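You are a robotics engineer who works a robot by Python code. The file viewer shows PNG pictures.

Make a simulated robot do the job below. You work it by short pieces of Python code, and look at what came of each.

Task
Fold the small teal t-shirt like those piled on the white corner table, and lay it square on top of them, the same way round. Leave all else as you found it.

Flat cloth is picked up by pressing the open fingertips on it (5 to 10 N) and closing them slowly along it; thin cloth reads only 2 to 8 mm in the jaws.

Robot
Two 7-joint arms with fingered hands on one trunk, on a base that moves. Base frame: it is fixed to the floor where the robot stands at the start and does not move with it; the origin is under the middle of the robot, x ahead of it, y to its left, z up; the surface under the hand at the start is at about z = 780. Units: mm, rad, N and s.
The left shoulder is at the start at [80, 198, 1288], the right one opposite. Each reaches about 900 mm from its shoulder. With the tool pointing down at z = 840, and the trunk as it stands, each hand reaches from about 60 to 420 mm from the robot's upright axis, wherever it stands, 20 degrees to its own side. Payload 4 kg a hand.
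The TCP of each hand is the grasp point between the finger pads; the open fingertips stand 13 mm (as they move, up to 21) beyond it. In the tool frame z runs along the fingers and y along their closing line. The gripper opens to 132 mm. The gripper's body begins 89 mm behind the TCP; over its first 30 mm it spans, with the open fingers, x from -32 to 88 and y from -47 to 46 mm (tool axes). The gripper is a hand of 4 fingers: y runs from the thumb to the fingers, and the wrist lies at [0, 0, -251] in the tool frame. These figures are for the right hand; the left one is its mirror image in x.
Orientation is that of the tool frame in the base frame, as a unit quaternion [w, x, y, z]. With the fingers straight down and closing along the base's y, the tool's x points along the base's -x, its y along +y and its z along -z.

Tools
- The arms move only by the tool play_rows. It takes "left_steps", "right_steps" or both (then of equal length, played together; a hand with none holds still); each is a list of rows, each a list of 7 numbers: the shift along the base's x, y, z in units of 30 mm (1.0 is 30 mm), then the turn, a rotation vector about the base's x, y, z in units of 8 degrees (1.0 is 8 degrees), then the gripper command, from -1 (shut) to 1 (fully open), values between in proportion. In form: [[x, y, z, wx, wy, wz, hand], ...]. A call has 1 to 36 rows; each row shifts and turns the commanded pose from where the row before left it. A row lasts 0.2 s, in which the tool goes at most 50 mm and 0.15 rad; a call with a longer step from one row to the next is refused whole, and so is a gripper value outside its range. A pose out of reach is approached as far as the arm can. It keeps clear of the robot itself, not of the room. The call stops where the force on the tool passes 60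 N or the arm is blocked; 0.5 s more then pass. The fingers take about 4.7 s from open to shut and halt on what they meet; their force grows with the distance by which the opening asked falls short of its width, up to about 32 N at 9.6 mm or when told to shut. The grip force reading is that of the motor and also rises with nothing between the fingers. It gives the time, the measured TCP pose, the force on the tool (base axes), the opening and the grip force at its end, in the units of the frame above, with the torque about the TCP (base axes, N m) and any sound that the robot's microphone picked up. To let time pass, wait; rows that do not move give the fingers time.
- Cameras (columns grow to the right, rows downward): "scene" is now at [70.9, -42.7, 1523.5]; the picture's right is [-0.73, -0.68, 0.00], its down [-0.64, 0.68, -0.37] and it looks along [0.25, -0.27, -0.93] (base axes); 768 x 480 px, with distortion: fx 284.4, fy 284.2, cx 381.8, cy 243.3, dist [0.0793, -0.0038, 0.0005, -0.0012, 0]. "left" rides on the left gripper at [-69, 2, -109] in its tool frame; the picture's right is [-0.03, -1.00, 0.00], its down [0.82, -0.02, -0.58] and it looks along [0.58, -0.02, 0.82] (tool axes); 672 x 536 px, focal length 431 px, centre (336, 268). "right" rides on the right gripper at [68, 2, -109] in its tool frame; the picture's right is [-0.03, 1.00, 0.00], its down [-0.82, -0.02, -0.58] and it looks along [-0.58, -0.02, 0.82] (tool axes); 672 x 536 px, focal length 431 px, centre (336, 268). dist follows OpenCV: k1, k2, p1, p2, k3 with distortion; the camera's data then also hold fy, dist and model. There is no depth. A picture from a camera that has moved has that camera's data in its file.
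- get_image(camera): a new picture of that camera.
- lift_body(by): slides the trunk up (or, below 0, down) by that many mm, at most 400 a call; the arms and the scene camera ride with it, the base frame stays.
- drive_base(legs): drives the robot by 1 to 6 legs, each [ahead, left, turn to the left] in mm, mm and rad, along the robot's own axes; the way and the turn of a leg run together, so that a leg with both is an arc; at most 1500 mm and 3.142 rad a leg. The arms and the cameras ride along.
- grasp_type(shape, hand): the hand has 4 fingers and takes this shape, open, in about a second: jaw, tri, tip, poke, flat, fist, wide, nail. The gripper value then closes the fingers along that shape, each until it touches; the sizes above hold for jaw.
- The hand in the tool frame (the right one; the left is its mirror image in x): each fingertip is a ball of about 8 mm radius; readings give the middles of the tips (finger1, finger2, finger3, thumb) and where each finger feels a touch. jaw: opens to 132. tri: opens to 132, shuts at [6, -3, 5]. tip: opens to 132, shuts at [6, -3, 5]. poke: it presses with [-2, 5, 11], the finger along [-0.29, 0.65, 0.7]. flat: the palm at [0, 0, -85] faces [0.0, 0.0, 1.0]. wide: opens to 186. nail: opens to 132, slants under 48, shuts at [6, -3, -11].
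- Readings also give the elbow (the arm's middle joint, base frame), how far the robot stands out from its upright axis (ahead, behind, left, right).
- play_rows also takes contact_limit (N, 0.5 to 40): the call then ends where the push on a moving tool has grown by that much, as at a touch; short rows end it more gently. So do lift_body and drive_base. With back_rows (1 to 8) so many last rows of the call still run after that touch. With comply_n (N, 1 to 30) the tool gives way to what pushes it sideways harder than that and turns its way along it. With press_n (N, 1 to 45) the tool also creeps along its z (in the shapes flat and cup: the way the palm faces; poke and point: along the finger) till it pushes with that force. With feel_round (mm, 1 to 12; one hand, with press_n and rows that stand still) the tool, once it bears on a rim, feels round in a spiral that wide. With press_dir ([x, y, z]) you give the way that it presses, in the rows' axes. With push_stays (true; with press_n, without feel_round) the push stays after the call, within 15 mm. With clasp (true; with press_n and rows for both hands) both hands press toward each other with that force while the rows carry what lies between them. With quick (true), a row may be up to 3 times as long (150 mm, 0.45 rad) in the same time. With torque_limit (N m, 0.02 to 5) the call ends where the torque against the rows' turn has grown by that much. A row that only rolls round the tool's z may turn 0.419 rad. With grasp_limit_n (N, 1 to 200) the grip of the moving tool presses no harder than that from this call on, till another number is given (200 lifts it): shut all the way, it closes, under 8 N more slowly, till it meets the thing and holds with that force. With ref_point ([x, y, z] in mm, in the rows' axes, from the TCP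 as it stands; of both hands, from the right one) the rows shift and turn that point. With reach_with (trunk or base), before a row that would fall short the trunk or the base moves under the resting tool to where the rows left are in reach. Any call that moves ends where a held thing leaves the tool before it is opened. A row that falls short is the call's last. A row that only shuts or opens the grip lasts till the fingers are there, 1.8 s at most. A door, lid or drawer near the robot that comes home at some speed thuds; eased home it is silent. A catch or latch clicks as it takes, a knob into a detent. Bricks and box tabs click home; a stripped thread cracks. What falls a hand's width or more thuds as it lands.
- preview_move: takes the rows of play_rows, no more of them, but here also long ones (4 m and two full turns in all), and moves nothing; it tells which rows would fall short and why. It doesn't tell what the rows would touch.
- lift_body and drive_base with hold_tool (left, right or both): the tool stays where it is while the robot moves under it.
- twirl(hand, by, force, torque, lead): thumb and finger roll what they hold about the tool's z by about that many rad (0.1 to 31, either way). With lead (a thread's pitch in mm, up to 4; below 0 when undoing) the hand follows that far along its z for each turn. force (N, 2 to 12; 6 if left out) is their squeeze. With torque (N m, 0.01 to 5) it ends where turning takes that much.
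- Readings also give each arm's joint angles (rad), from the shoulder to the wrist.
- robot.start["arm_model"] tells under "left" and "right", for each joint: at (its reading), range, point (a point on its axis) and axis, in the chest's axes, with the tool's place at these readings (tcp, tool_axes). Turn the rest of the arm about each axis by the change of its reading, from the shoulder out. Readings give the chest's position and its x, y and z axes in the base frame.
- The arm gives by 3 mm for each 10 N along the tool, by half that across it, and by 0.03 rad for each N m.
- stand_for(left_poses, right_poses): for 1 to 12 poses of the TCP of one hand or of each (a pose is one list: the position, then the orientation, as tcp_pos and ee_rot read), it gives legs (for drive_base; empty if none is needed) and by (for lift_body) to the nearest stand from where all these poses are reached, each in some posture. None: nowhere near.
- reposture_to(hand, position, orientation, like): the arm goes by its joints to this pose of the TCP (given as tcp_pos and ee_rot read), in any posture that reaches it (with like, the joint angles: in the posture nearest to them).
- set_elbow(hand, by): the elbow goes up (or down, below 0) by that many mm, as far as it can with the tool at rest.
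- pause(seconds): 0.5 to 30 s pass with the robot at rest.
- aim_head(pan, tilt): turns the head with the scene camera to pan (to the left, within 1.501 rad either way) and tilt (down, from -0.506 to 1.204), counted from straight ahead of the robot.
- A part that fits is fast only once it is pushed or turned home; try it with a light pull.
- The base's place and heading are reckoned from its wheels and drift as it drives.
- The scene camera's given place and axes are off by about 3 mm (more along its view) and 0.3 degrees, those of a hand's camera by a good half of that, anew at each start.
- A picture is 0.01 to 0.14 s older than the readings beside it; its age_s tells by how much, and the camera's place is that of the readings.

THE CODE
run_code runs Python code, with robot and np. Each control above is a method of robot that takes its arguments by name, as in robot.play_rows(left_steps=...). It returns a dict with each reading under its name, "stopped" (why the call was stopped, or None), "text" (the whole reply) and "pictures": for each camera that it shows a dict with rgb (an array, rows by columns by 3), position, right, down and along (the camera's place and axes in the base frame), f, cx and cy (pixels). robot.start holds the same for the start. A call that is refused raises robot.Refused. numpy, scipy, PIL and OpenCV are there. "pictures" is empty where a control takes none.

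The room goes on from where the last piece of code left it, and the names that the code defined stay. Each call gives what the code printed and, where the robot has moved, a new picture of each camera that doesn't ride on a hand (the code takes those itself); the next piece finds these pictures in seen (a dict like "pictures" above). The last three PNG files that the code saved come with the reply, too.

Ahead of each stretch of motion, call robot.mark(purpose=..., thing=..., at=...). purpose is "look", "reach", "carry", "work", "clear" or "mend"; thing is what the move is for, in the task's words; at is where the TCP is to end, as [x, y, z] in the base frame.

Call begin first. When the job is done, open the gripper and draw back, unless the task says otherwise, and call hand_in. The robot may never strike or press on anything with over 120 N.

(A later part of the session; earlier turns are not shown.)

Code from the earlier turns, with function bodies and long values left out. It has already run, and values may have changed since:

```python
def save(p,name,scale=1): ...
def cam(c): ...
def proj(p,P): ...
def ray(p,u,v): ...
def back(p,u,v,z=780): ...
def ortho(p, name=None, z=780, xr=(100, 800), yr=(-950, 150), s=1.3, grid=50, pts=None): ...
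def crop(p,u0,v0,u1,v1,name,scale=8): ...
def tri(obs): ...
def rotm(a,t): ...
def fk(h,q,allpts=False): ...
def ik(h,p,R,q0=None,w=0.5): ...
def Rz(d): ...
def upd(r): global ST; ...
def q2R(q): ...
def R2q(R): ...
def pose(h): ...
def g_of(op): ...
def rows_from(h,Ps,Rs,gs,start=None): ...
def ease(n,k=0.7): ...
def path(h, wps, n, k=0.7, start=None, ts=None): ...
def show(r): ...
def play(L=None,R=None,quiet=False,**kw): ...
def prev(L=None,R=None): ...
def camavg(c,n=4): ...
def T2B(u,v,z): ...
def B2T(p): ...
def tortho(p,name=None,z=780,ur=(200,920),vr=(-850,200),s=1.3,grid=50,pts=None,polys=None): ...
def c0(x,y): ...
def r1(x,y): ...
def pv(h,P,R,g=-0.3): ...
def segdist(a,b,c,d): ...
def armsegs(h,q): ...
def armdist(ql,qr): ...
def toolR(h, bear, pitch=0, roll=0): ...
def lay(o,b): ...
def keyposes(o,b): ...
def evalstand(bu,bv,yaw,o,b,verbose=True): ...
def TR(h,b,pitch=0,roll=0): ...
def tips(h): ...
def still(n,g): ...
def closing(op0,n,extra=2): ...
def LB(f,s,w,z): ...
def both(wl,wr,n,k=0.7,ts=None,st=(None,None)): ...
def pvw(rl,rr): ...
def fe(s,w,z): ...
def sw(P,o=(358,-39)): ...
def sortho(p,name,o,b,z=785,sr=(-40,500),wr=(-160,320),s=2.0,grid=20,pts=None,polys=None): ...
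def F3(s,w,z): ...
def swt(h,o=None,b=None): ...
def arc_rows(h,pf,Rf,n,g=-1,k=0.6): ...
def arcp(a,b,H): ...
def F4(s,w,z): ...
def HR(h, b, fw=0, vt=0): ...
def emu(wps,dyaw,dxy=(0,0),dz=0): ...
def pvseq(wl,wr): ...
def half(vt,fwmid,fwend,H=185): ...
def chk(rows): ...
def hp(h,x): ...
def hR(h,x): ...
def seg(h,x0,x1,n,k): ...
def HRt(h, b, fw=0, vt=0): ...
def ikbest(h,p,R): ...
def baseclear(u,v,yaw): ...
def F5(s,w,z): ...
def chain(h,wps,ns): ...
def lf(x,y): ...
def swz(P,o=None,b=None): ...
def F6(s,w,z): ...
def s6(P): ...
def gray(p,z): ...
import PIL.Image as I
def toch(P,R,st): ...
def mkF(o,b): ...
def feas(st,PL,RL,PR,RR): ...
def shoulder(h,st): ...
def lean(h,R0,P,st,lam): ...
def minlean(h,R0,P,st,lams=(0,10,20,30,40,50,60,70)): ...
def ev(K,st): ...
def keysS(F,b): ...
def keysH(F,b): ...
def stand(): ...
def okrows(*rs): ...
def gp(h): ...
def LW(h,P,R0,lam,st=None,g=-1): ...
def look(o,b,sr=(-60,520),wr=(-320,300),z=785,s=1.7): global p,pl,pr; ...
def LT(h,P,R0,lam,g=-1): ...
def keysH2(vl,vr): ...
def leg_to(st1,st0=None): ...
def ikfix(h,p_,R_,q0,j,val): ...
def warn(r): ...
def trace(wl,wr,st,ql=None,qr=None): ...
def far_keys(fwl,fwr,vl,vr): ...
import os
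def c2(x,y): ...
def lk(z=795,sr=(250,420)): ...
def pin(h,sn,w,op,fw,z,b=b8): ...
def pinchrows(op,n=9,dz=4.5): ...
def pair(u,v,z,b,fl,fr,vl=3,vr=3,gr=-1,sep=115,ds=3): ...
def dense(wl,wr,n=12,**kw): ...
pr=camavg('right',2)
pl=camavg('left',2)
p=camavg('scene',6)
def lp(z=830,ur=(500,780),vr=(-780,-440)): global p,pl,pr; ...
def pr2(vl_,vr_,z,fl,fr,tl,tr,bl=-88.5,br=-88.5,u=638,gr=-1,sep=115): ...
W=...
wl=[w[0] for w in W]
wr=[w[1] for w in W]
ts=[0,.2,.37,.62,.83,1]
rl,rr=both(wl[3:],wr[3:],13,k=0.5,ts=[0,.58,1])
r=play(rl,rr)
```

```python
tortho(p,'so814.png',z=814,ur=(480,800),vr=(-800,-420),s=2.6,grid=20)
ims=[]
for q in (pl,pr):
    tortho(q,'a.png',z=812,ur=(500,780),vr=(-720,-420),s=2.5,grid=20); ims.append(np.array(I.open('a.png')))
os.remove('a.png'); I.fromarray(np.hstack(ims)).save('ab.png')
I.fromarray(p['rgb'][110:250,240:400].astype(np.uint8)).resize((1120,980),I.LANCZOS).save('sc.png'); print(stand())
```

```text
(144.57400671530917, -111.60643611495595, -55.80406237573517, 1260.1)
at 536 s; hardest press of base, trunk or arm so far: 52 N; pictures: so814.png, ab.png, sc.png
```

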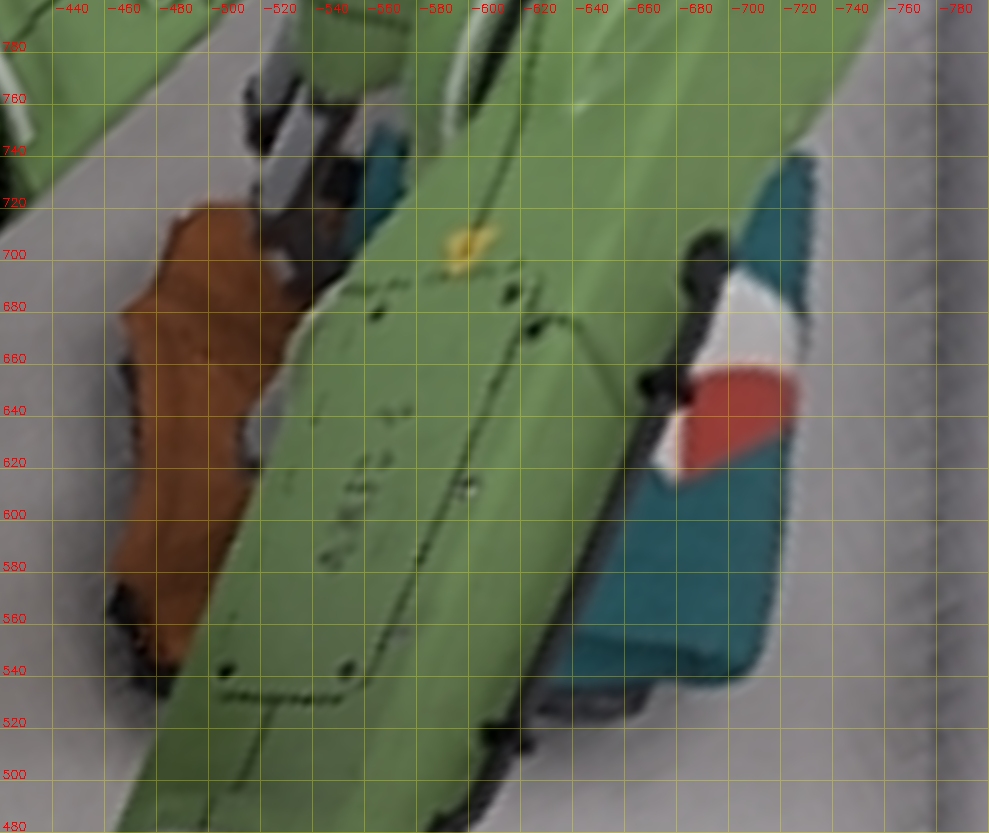

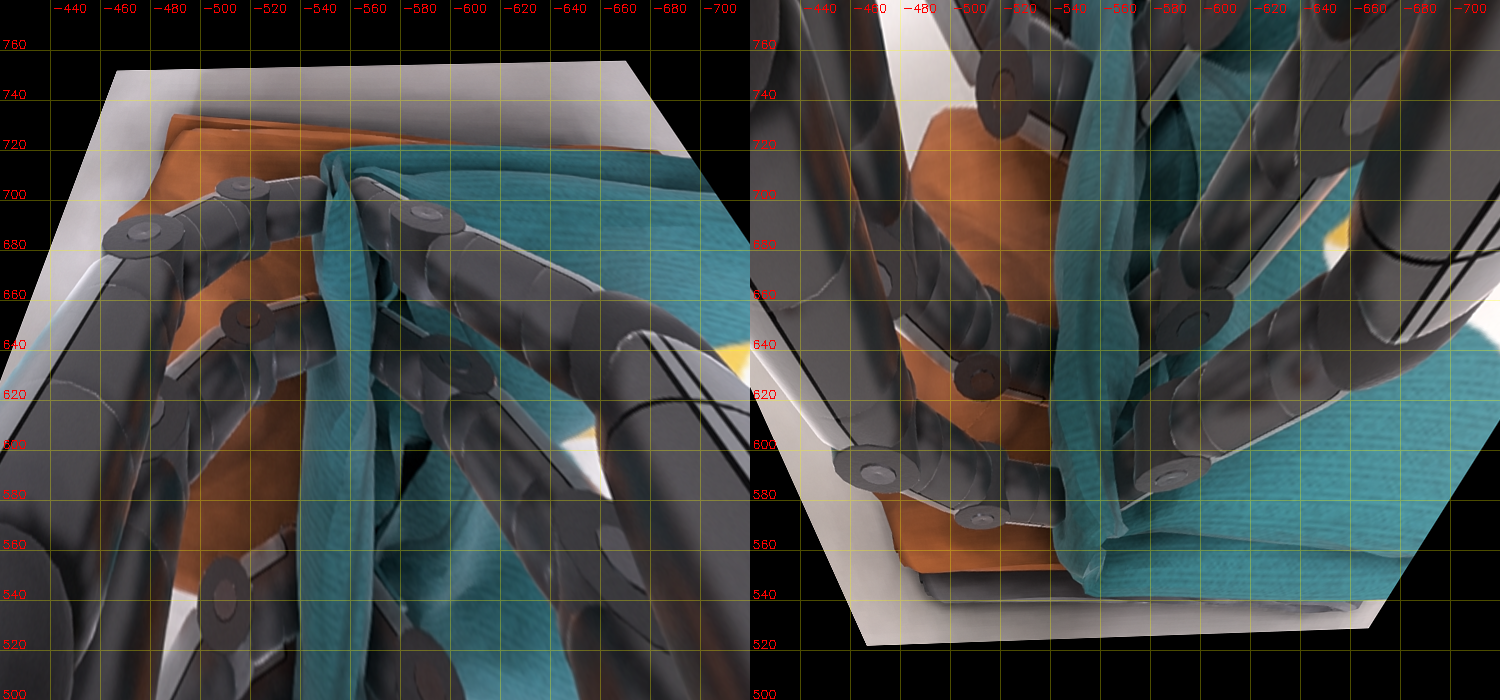

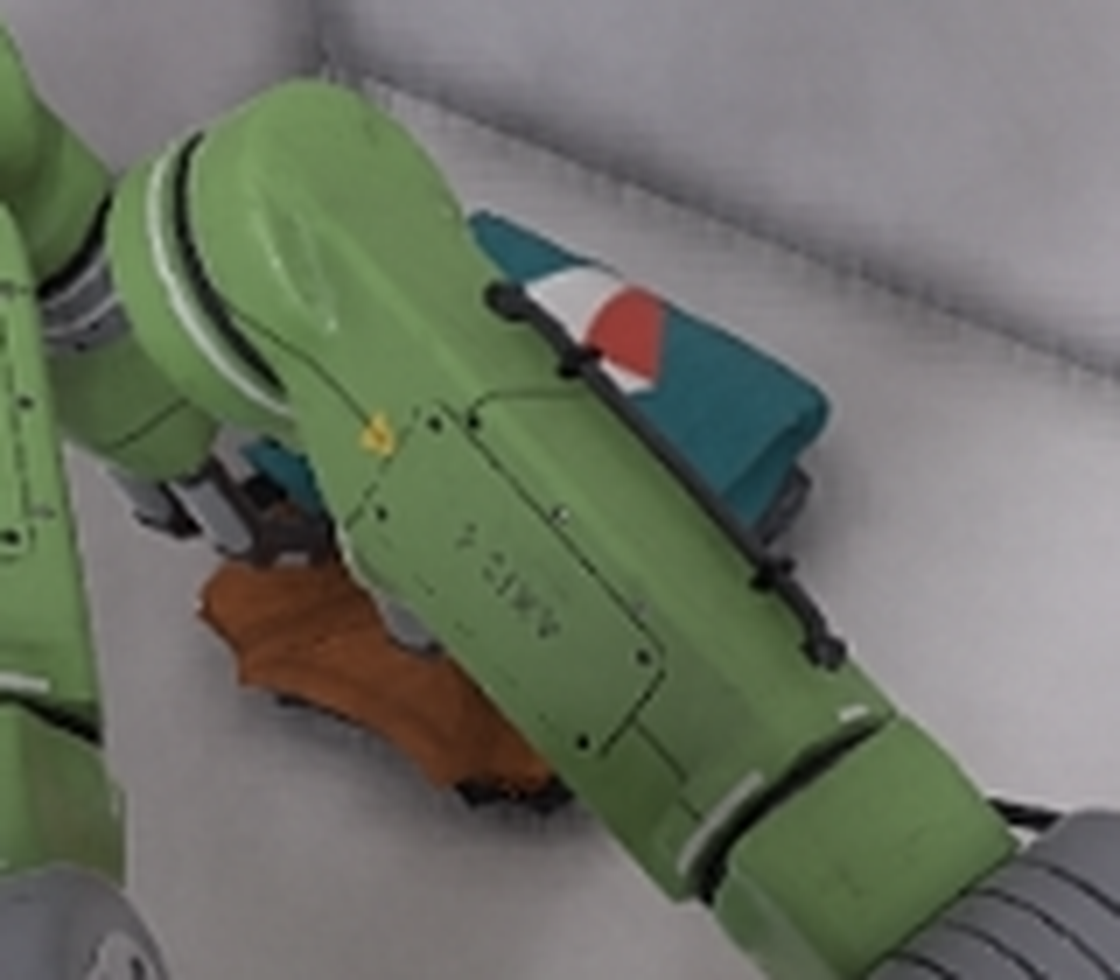

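```python
W=[pr2(-577,-575,878,20,20,1,6),pr2(-632,-632,921,25,24,-1,8,-88,-87),pr2(-672,-678,965,28,27,-3,10,-87,-86),pr2(-680,-690,1003,29,28,-4,10,-86,-85,sep=114.5)]
wl=[w[0] for w in W]; wr=[w[1] for w in W]
ts=[0,.2,.5,.8,1]
trace(wl,wr,stand())
rl,rr=both(wl,wr,20,k=0.6,ts=ts); print(okrows(rl,rr),chk(rl),chk(rr))
if pvw(rl,rr):
    robot.mark(purpose='mend',thing='small teal t-shirt',at=T2B(638,-685,1003).tolist())
    r=play(rl,rr); warn(r); lp(z=814)
```

```text
0.0 0.0 [ 0.08  0.51  0.53  0.82  2.73  1.94 -1.25] [-0.6   0.63  0.38  0.84  2.23  1.96  0.48] 115 [160. 206.] [ 160. -140.]
0.0 0.0 [ 0.03  0.65  0.47  0.77  2.79  1.83 -1.14] [-0.53  0.68  0.4   0.83  2.23  1.91  0.38] 125 [180. 202.] [ 169. -143.]
0.0 0.0 [-0.01  0.78  0.43  0.71  2.79  1.77 -1.04] [-0.46  0.74  0.41  0.82  2.26  1.88  0.29] 128 [197. 197.] [ 180. -146.]
0.0 0.0 [-0.03  0.82  0.46  0.71  2.74  1.82 -1.02] [-0.45  0.79  0.44  0.79  2.24  1.93  0.22] 126 [201. 195.] [ 186. -145.]
True (np.float64(15.4), np.float64(0.023)) (np.float64(15.8), np.float64(0.023))
every row is in reach
stopped: None clock 542.6
left [ 491.1 -840.  1002.3] [ 0.011  0.087  0.964 -0.252] F [-0.5, 0.7, 0.0] open 9.9 gf 31.9 q [-0.03, 0.792, 0.48, 0.737, 2.726, 1.843, -1.03]
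right [ 377.2 -819.9 1002.6] [ 0.062  0.066  0.965 -0.248] F [0.8, -0.5, -2.0] open 9.2 gf 31.9 q [-0.45, 0.764, 0.464, 0.815, 2.22, 1.953, 0.206]
[]
left [ 695. -681. 1002.] [[713.0, -674.0, 999.0], [678.0, -678.0, 996.0], [678.0, -694.0, 1002.0], [715.0, -689.0, 1005.0]]
right [ 580. -691. 1003.] [[562.0, -689.0, 994.0], [598.0, -684.0, 999.0], [600.0, -699.0, 1007.0], [565.0, -704.0, 1001.0]]
at 543 s; hardest press of base, trunk or arm so far: 52 N; pictures: scene, hands.png, ab.png, so.png
```

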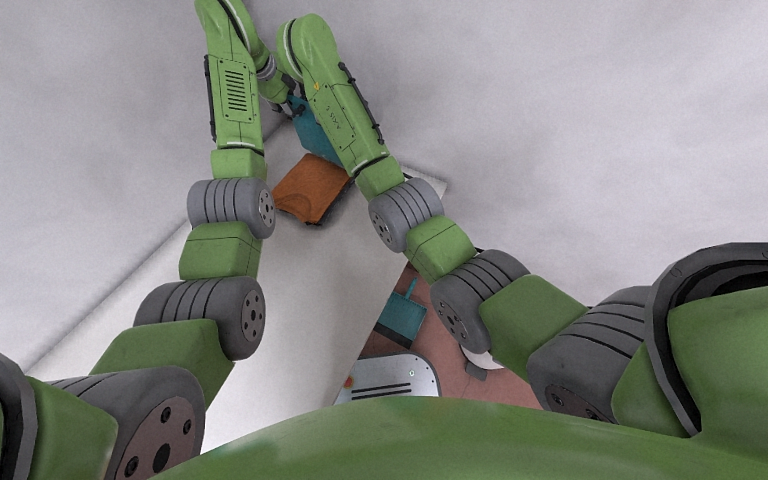

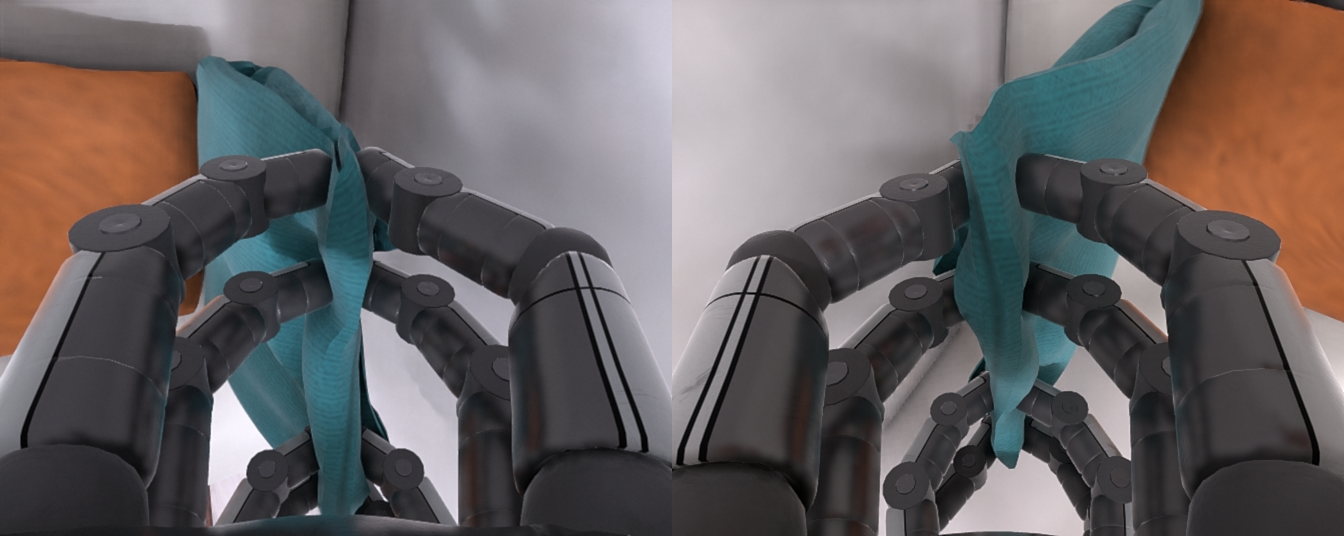

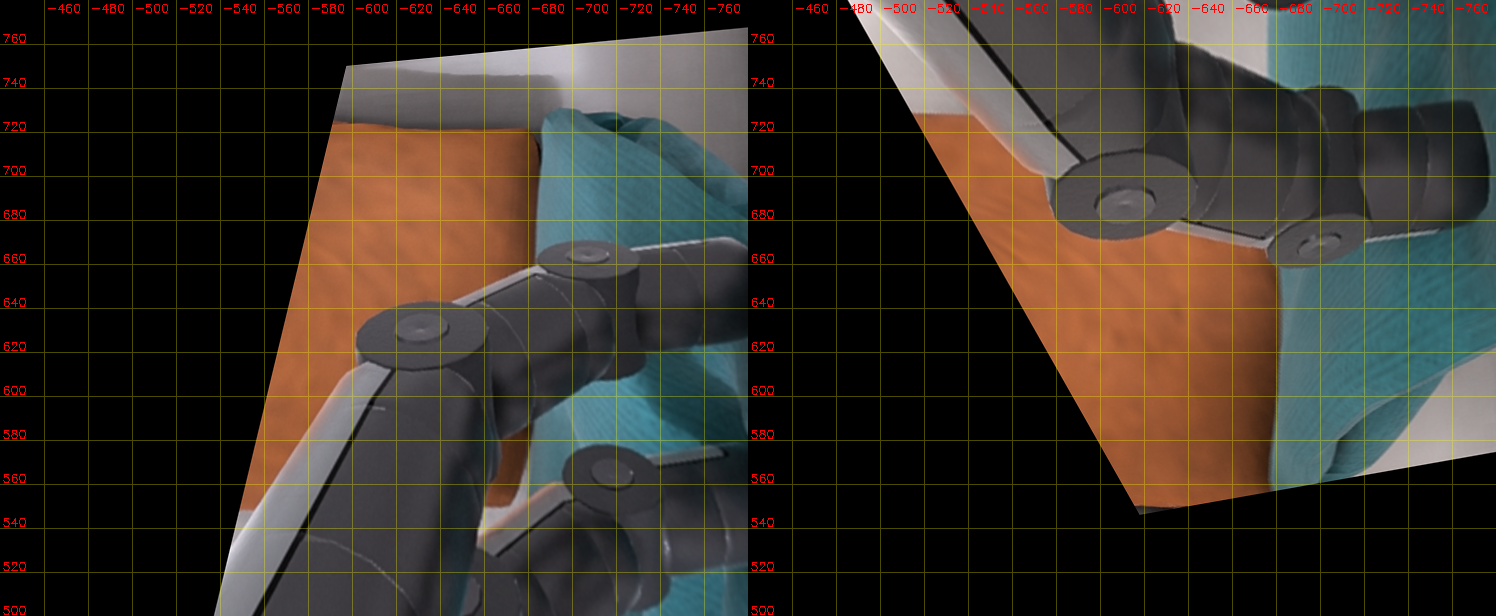

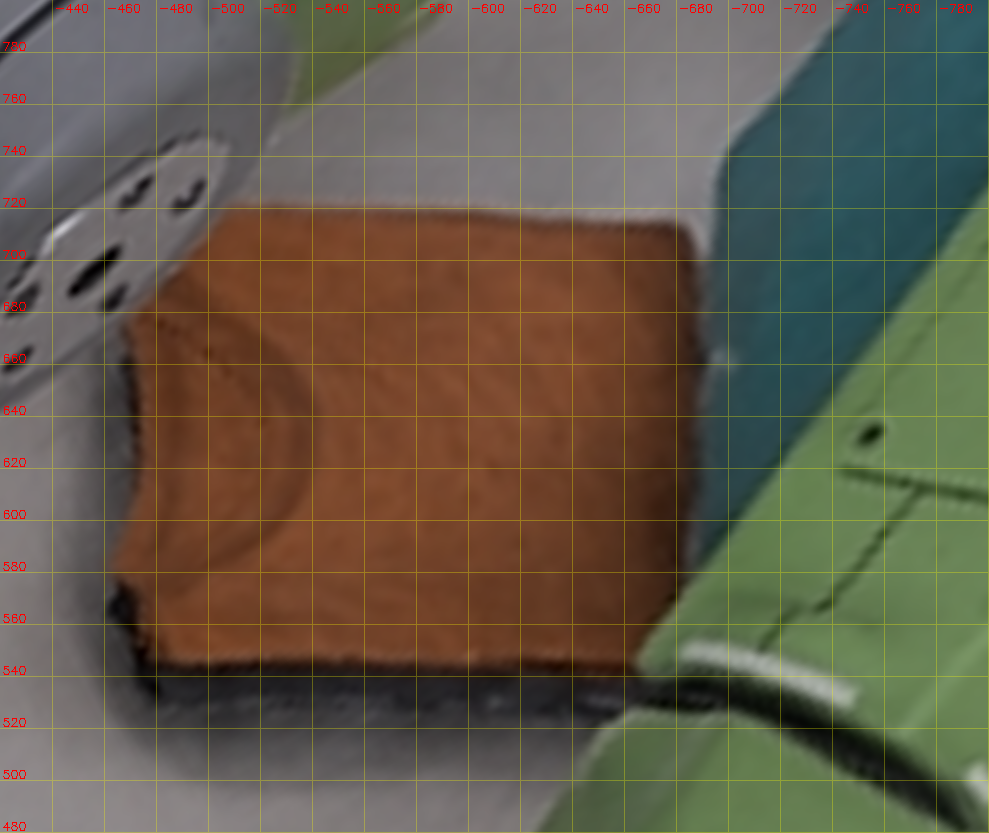

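```python
W=[pr2(-661,-670,994,29,28,-4,10,-87,-86,u=633,sep=114.5),pr2(-642,-647,963,28,27,-3,10,-88,-87,u=633),pr2(-584,-585,921,24,23,-1,8,-90,-89,u=636),pr2(-546,-544,880,19,19,1,6,-91,-91,u=639),pr2(-523,-520,848,14,14,3,5,-91.5,-91.5,u=641)]
wl=[w[0] for w in W]; wr=[w[1] for w in W]
trace(wl,wr,stand())
rl,rr=both(wl[:3],wr[:3],18,k=0.5,ts=[0,.3,.58,1]); print(okrows(rl,rr))
if pvw(rl,rr):
    robot.mark(purpose='carry',thing='small teal t-shirt',at=T2B(641,-521,848).tolist())
    r=play(rl,rr); warn(r); lp(z=825)
```

```text
0.0 0.0 [-0.01  0.71  0.52  0.79  2.73  1.88 -1.07] [-0.48  0.71  0.48  0.85  2.19  1.98  0.23] 126 [188. 197.] [ 175. -146.]
0.0 0.0 [ 0.01  0.63  0.53  0.83  2.75  1.88 -1.12] [-0.51  0.64  0.48  0.89  2.19  1.97  0.29] 128 [177. 200.] [ 166. -147.]
0.0 0.0 [ 0.08  0.47  0.61  0.9   2.72  2.   -1.28] [-0.6   0.59  0.47  0.9   2.15  2.03  0.4 ] 122 [154. 205.] [ 155. -144.]
0.0 0.0 [ 0.12  0.42  0.61  0.87  2.69  2.05 -1.38] [-0.65  0.6   0.4   0.86  2.18  2.03  0.52] 112 [146. 207.] [ 154. -138.]
0.0 0.0 [ 0.14  0.43  0.58  0.81  2.65  2.07 -1.43] [-0.66  0.63  0.34  0.82  2.27  2.    0.59] 111 [148. 209.] [ 156. -135.]
True
every row is in reach
stopped: None clock 547.5
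left [ 515.1 -746.   921. ] [-0.02   0.13   0.97  -0.206] F [-1.5, -1.1, -1.0] open 9.9 gf 31.5 q [0.084, 0.45, 0.627, 0.915, 2.716, 2.018, -1.29]
right [ 403.9 -716.1  920.6] [ 0.043  0.106  0.971 -0.208] F [-1.1, 0.2, -1.1] open 9.5 gf 32.2 q [-0.609, 0.565, 0.485, 0.92, 2.135, 2.051, 0.386]
[]
left [ 694. -584.  921.] [[712.0, -578.0, 917.0], [676.0, -579.0, 916.0], [675.0, -595.0, 920.0], [712.0, -594.0, 922.0]]
right [ 579. -584.  921.] [[561.0, -579.0, 913.0], [596.0, -578.0, 917.0], [597.0, -591.0, 922.0], [563.0, -595.0, 919.0]]
at 548 s; hardest press of base, trunk or arm so far: 52 N; pictures: scene, hands.png, ab.png, so.png
```

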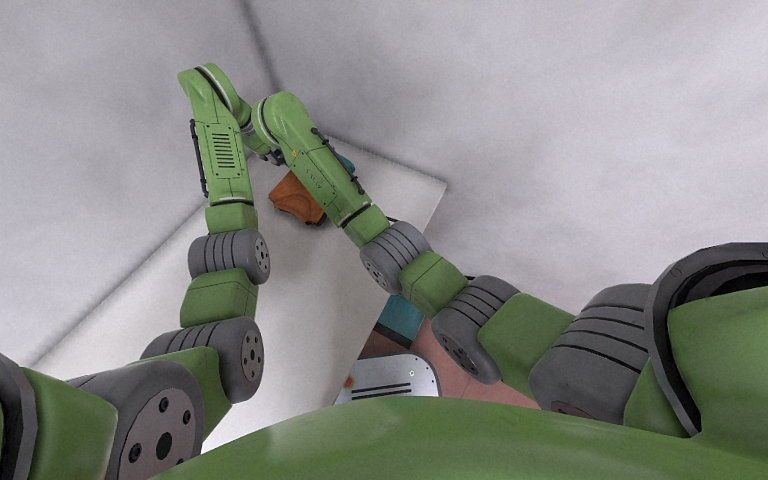

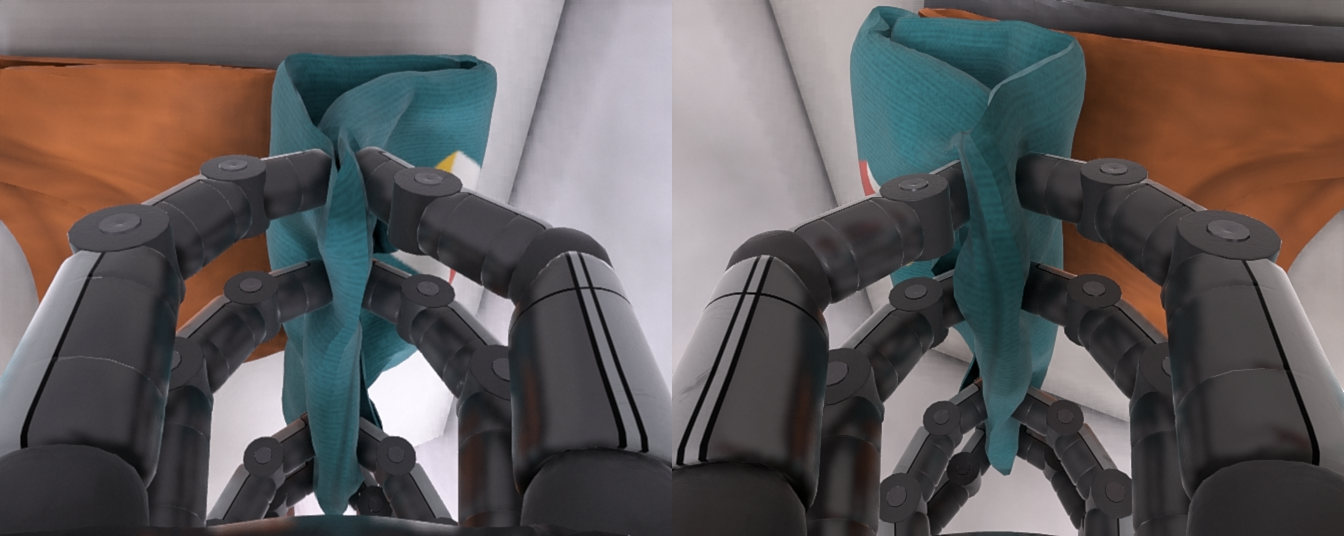

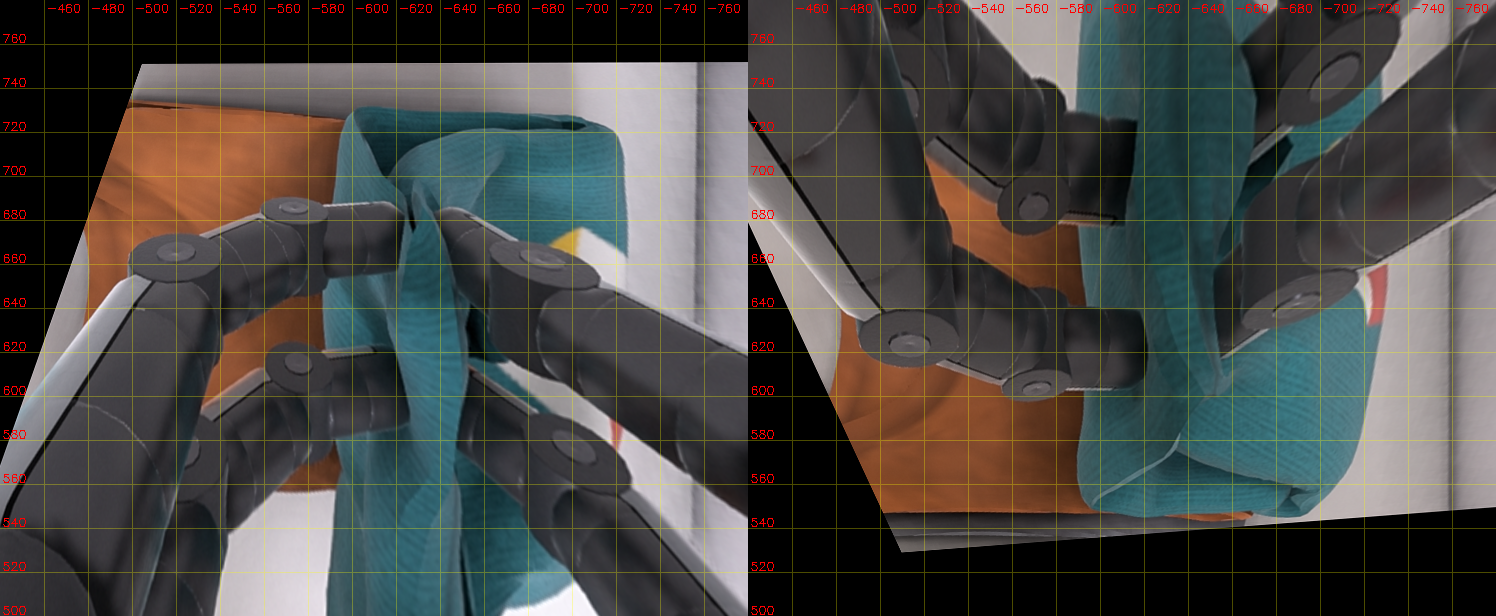

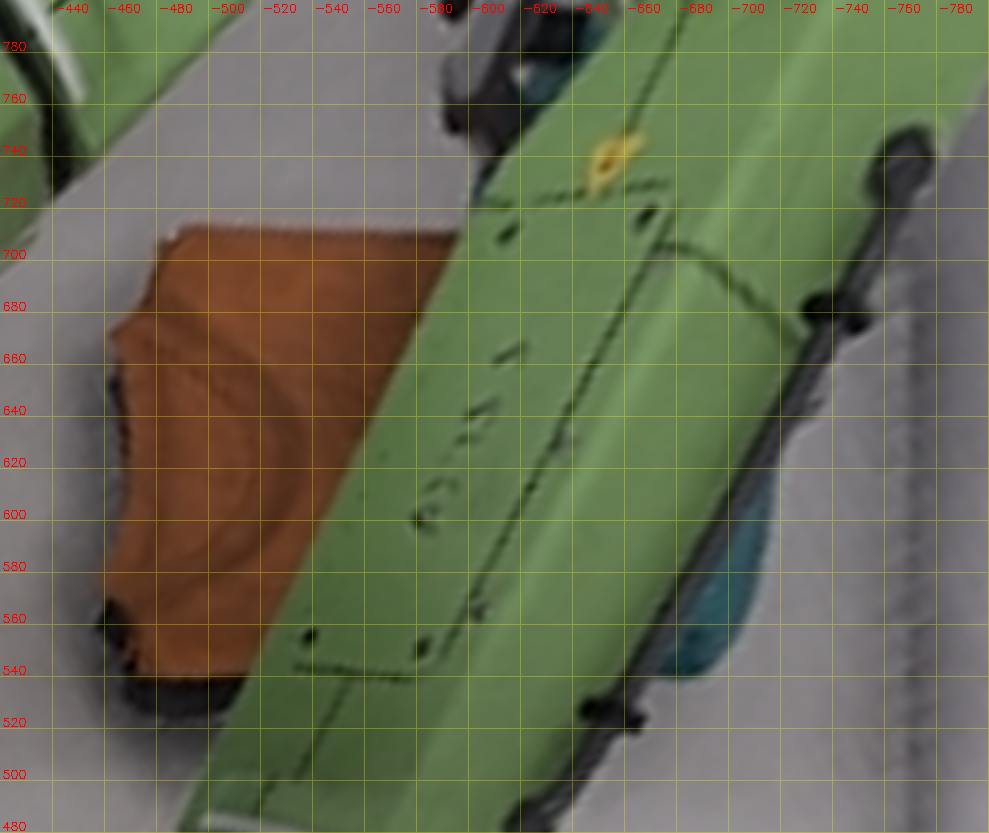

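```python
W=[pr2(-546,-544,881,19,19,1,6,-91,-91,u=639),pr2(-522,-520,848,14,14,3,5,-91.5,-91.5,u=641)]
wl=[w[0] for w in W]; wr=[w[1] for w in W]
rl,rr=both(wl,wr,12,k=0.5,ts=[0,.56,1]); print(okrows(rl,rr))
if pvw(rl,rr):
    r=play(rl,rr); warn(r); lp(z=830,vr=(-740,-420))
```

```text
True
every row is in reach
stopped: None clock 550.7
left [ 535.9 -687.7  848.3] [-0.041  0.146  0.981 -0.119] F [0.4, 1.2, -0.4] open 9.9 gf 31.9 q [0.14, 0.4, 0.606, 0.841, 2.637, 2.087, -1.435]
right [ 425.5 -655.6  848.7] [ 0.025  0.139  0.982 -0.127] F [-0.7, -2.3, 3.3] open 9.5 gf 31.6 q [-0.668, 0.614, 0.354, 0.838, 2.257, 2.023, 0.572]
[]
left [ 698. -522.  848.] [[716.0, -517.0, 844.0], [681.0, -516.0, 845.0], [680.0, -532.0, 847.0], [716.0, -533.0, 846.0]]
right [ 583. -520.  849.] [[565.0, -512.0, 843.0], [602.0, -513.0, 845.0], [602.0, -528.0, 848.0], [566.0, -528.0, 846.0]]
at 551 s; hardest press of base, trunk or arm so far: 52 N; pictures: scene, hands.png, ab.png, so.png
```

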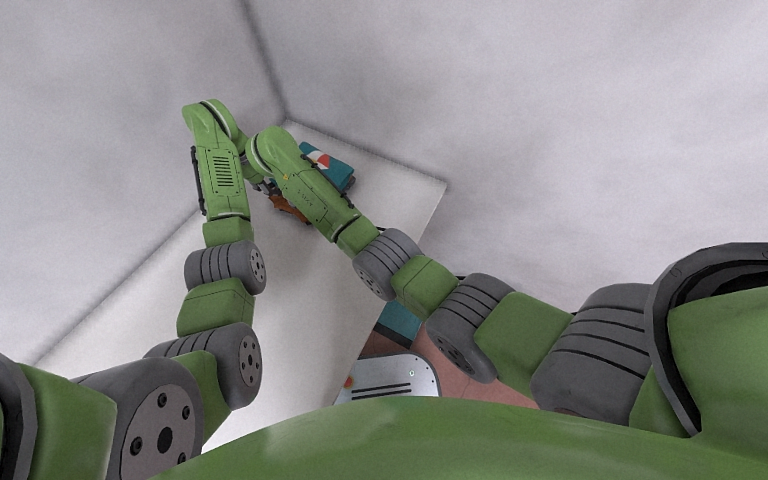

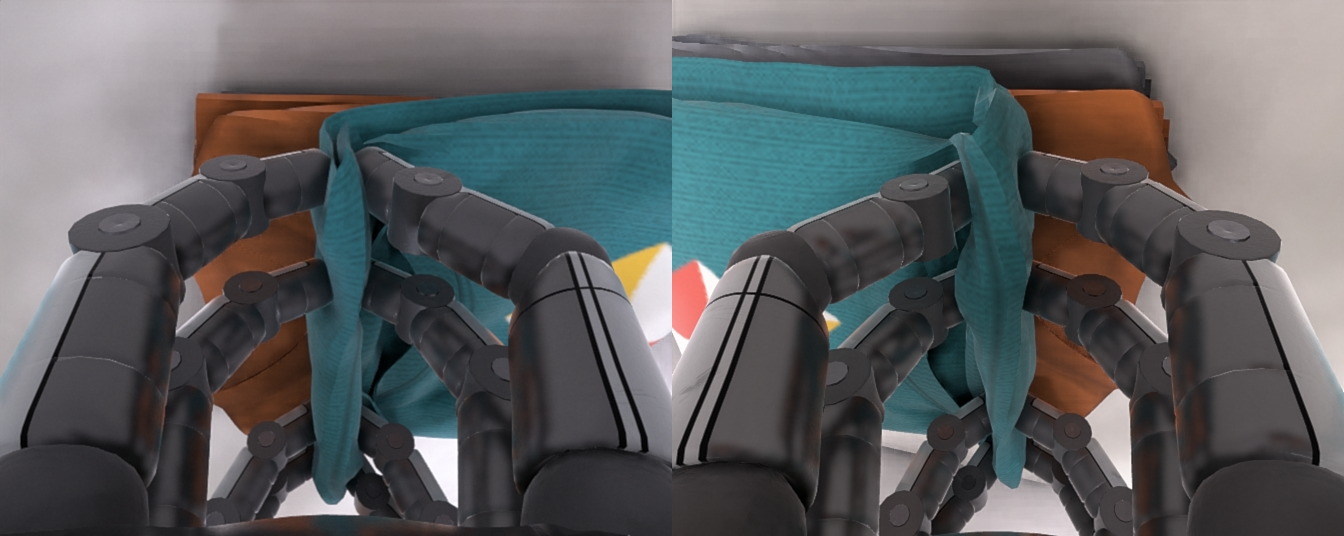

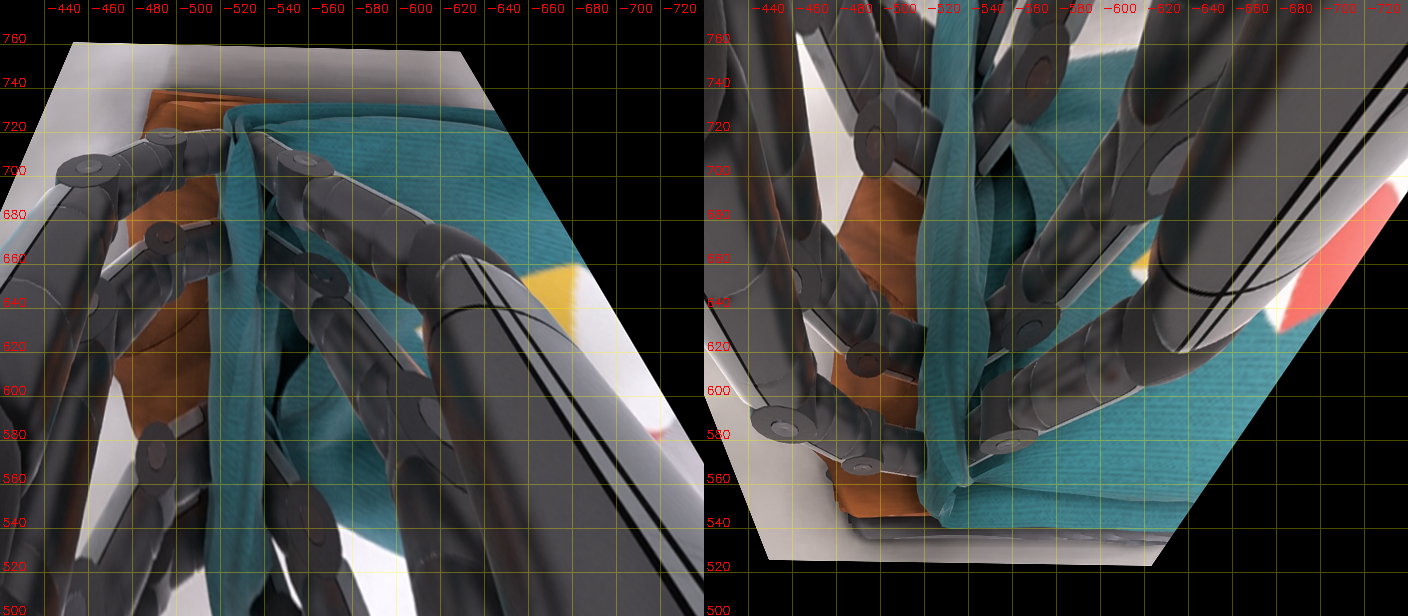

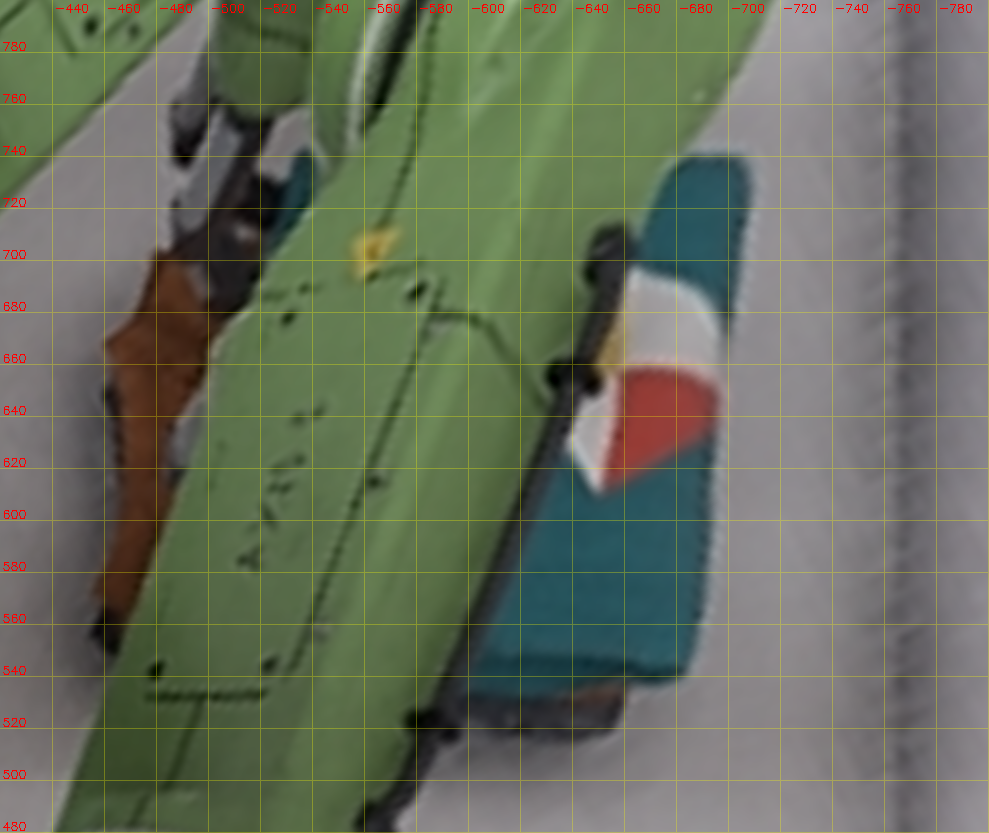

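```python
I.fromarray(p['rgb'][130:210,280:370].astype(np.uint8)).resize((1080,960),I.BICUBIC).save('sc.png')
I.fromarray(np.hstack([pl['rgb'][80:480,300:672],pr['rgb'][80:480,0:372]]).astype(np.uint8)).resize((1488,800),I.LANCZOS).save('hh.png')
def pt(u,v,z,q): return proj(q,T2B(u,v,z))
X,e=tri([(p,*pt(611,-651,830,p)),(pr,*pt(629,-681,830,pr))]); print('red corner',np.round(B2T(X)),e)
X,e=tri([(p,*pt(696,-663,830,p)),(pl,*pt(660,-683,830,pl))]); print('yellow/white corner',np.round(B2T(X)),e)
X,e=tri([(pr,*pt(657,-614,830,pr)),(pl,*pt(631,-609,830,pl))]); print('yellow top',np.round(B2T(X)),e)
print(np.round(B2T(p['position'])),np.round(B2T(pl['position'])),np.round(B2T(pr['position'])))
```

```text
red corner [ 593. -628.  863.] [array([-0.8, -0.2]), array([-3.4, -5.6])]
yellow/white corner [ 680. -649.  852.] [array([-0. , -0.2]), array([-2. , -0.1])]
yellow top [ 642. -601.  841.] [array([ 3.3, -1.2]), array([3.4, 1.2])]
[ 194. -195. 1501.] [ 773. -496.  951.] [ 507. -492.  949.]
at 551 s; hardest press of base, trunk or arm so far: 52 N; pictures: sc.png, hh.png
```

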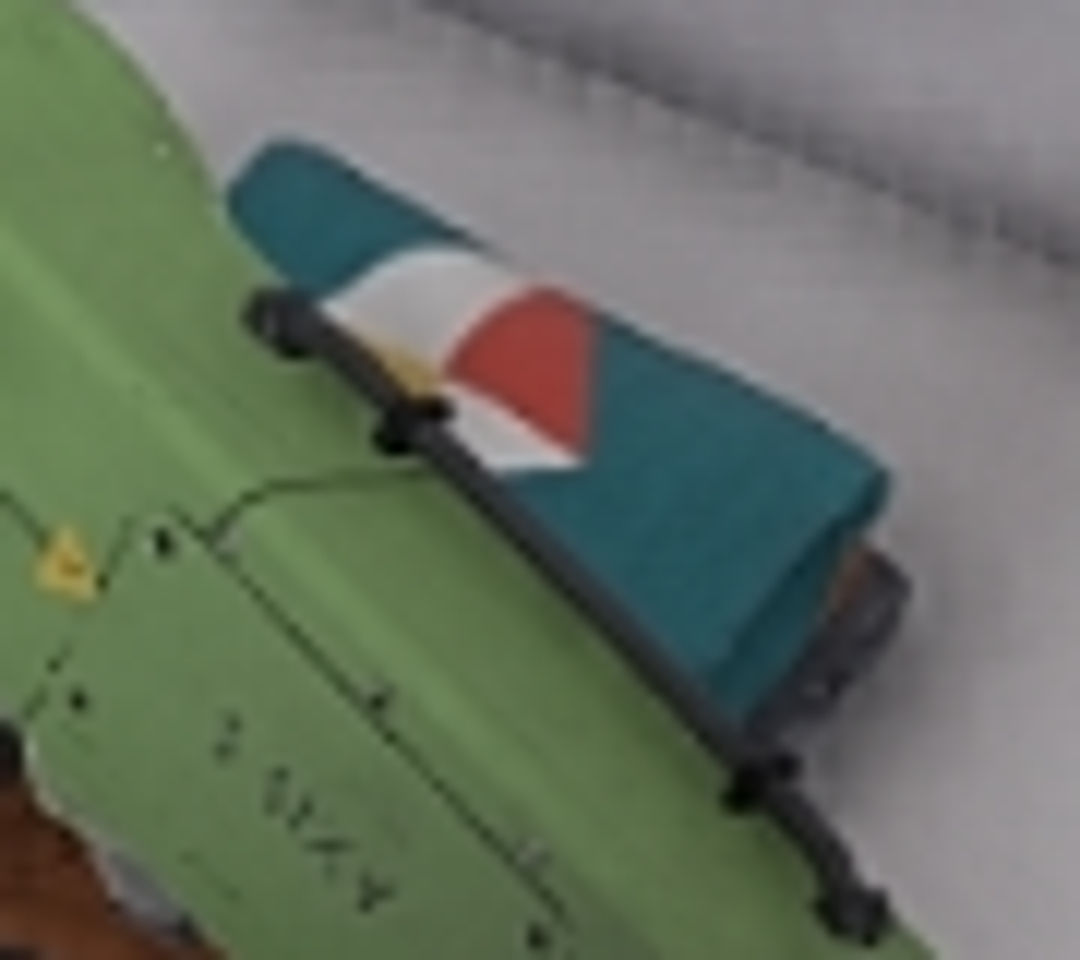

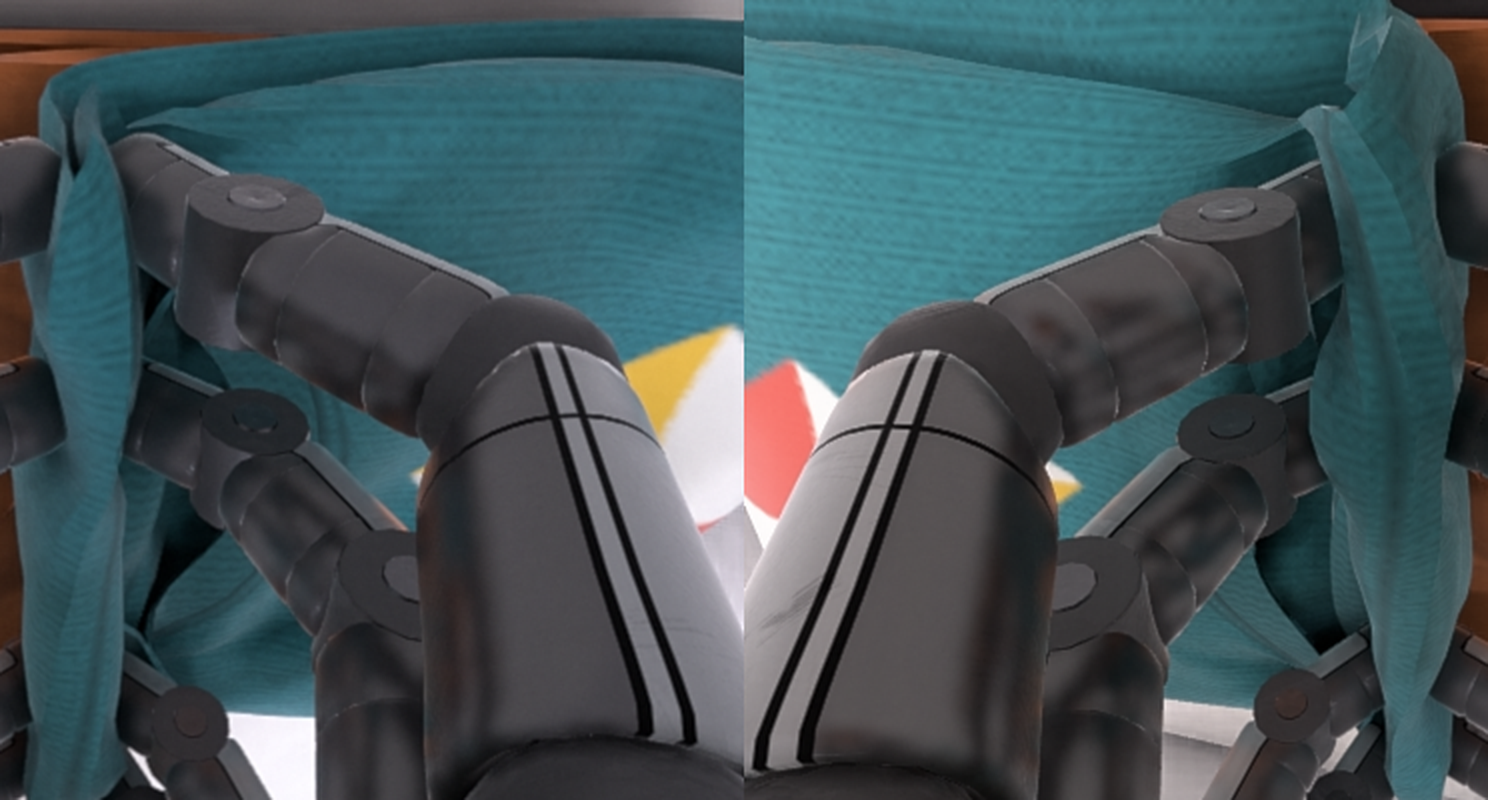

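```python
g7=g_of(70)
W=[pr2(-507,-505,849,3,3,4,6,-91.5,-91.5,u=641,gr=g7)]
W3=[pr2(-470,-468,847,3,3,4,6,-91.5,-91.5,u=642,gr=g7),pr2(-425,-423,844,3,3,4,6,-91.5,-91.5,u=643,gr=g7)]
wl=[w[0] for w in W]; wr=[w[1] for w in W]
trace(wl+[w[0] for w in W3],wr+[w[1] for w in W3],stand())
rl,rr=both(wl,wr,12,k=0.3); print(okrows(rl,rr))
if pvw(rl,rr):
    robot.mark(purpose='clear',thing='small teal t-shirt',at=T2B(641,-506,849).tolist())
    r=play(rl,rr); warn(r); lp(z=830,vr=(-740,-420))
```

```text
0.0 0.0 [ 0.11  0.56  0.56  0.63  2.45  2.2  -1.49] [-0.61  0.66  0.33  0.8   2.43  2.06  0.53] 119 [167. 208.] [ 163. -137.]
0.0 0.0 [ 0.15  0.4   0.7   0.71  2.39  2.29 -1.59] [-0.67  0.6   0.37  0.85  2.4   2.11  0.56] 113 [142. 208.] [ 153. -138.]
0.0 0.0 [ 0.21  0.22  0.84  0.78  2.34  2.37 -1.7 ] [-0.75  0.54  0.39  0.9   2.37  2.15  0.62] 106 [114. 207.] [ 142. -137.]
True
every row is in reach
stopped: None clock 557.1
left [ 540.1 -673.   849.8] [-0.041  0.147  0.988 -0.019] F [0.2, 0.3, -0.8] open 68.7 gf 0.0 q [0.108, 0.536, 0.592, 0.646, 2.436, 2.231, -1.508]
right [ 430.2 -640.8  848.6] [ 0.047  0.146  0.988 -0.032] F [-1.1, -0.5, -0.7] open 68.7 gf 0.1 q [-0.611, 0.644, 0.346, 0.817, 2.419, 2.084, 0.525]
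[]
left [ 699. -507.  850.] [[717.0, -465.0, 841.0], [681.0, -465.0, 843.0], [678.0, -549.0, 847.0], [716.0, -551.0, 846.0]]
right [ 584. -505.  849.] [[567.0, -461.0, 840.0], [604.0, -463.0, 844.0], [602.0, -547.0, 848.0], [564.0, -547.0, 844.0]]
at 557 s; hardest press of base, trunk or arm so far: 52 N; pictures: scene, hands.png, ab.png, so.png
```

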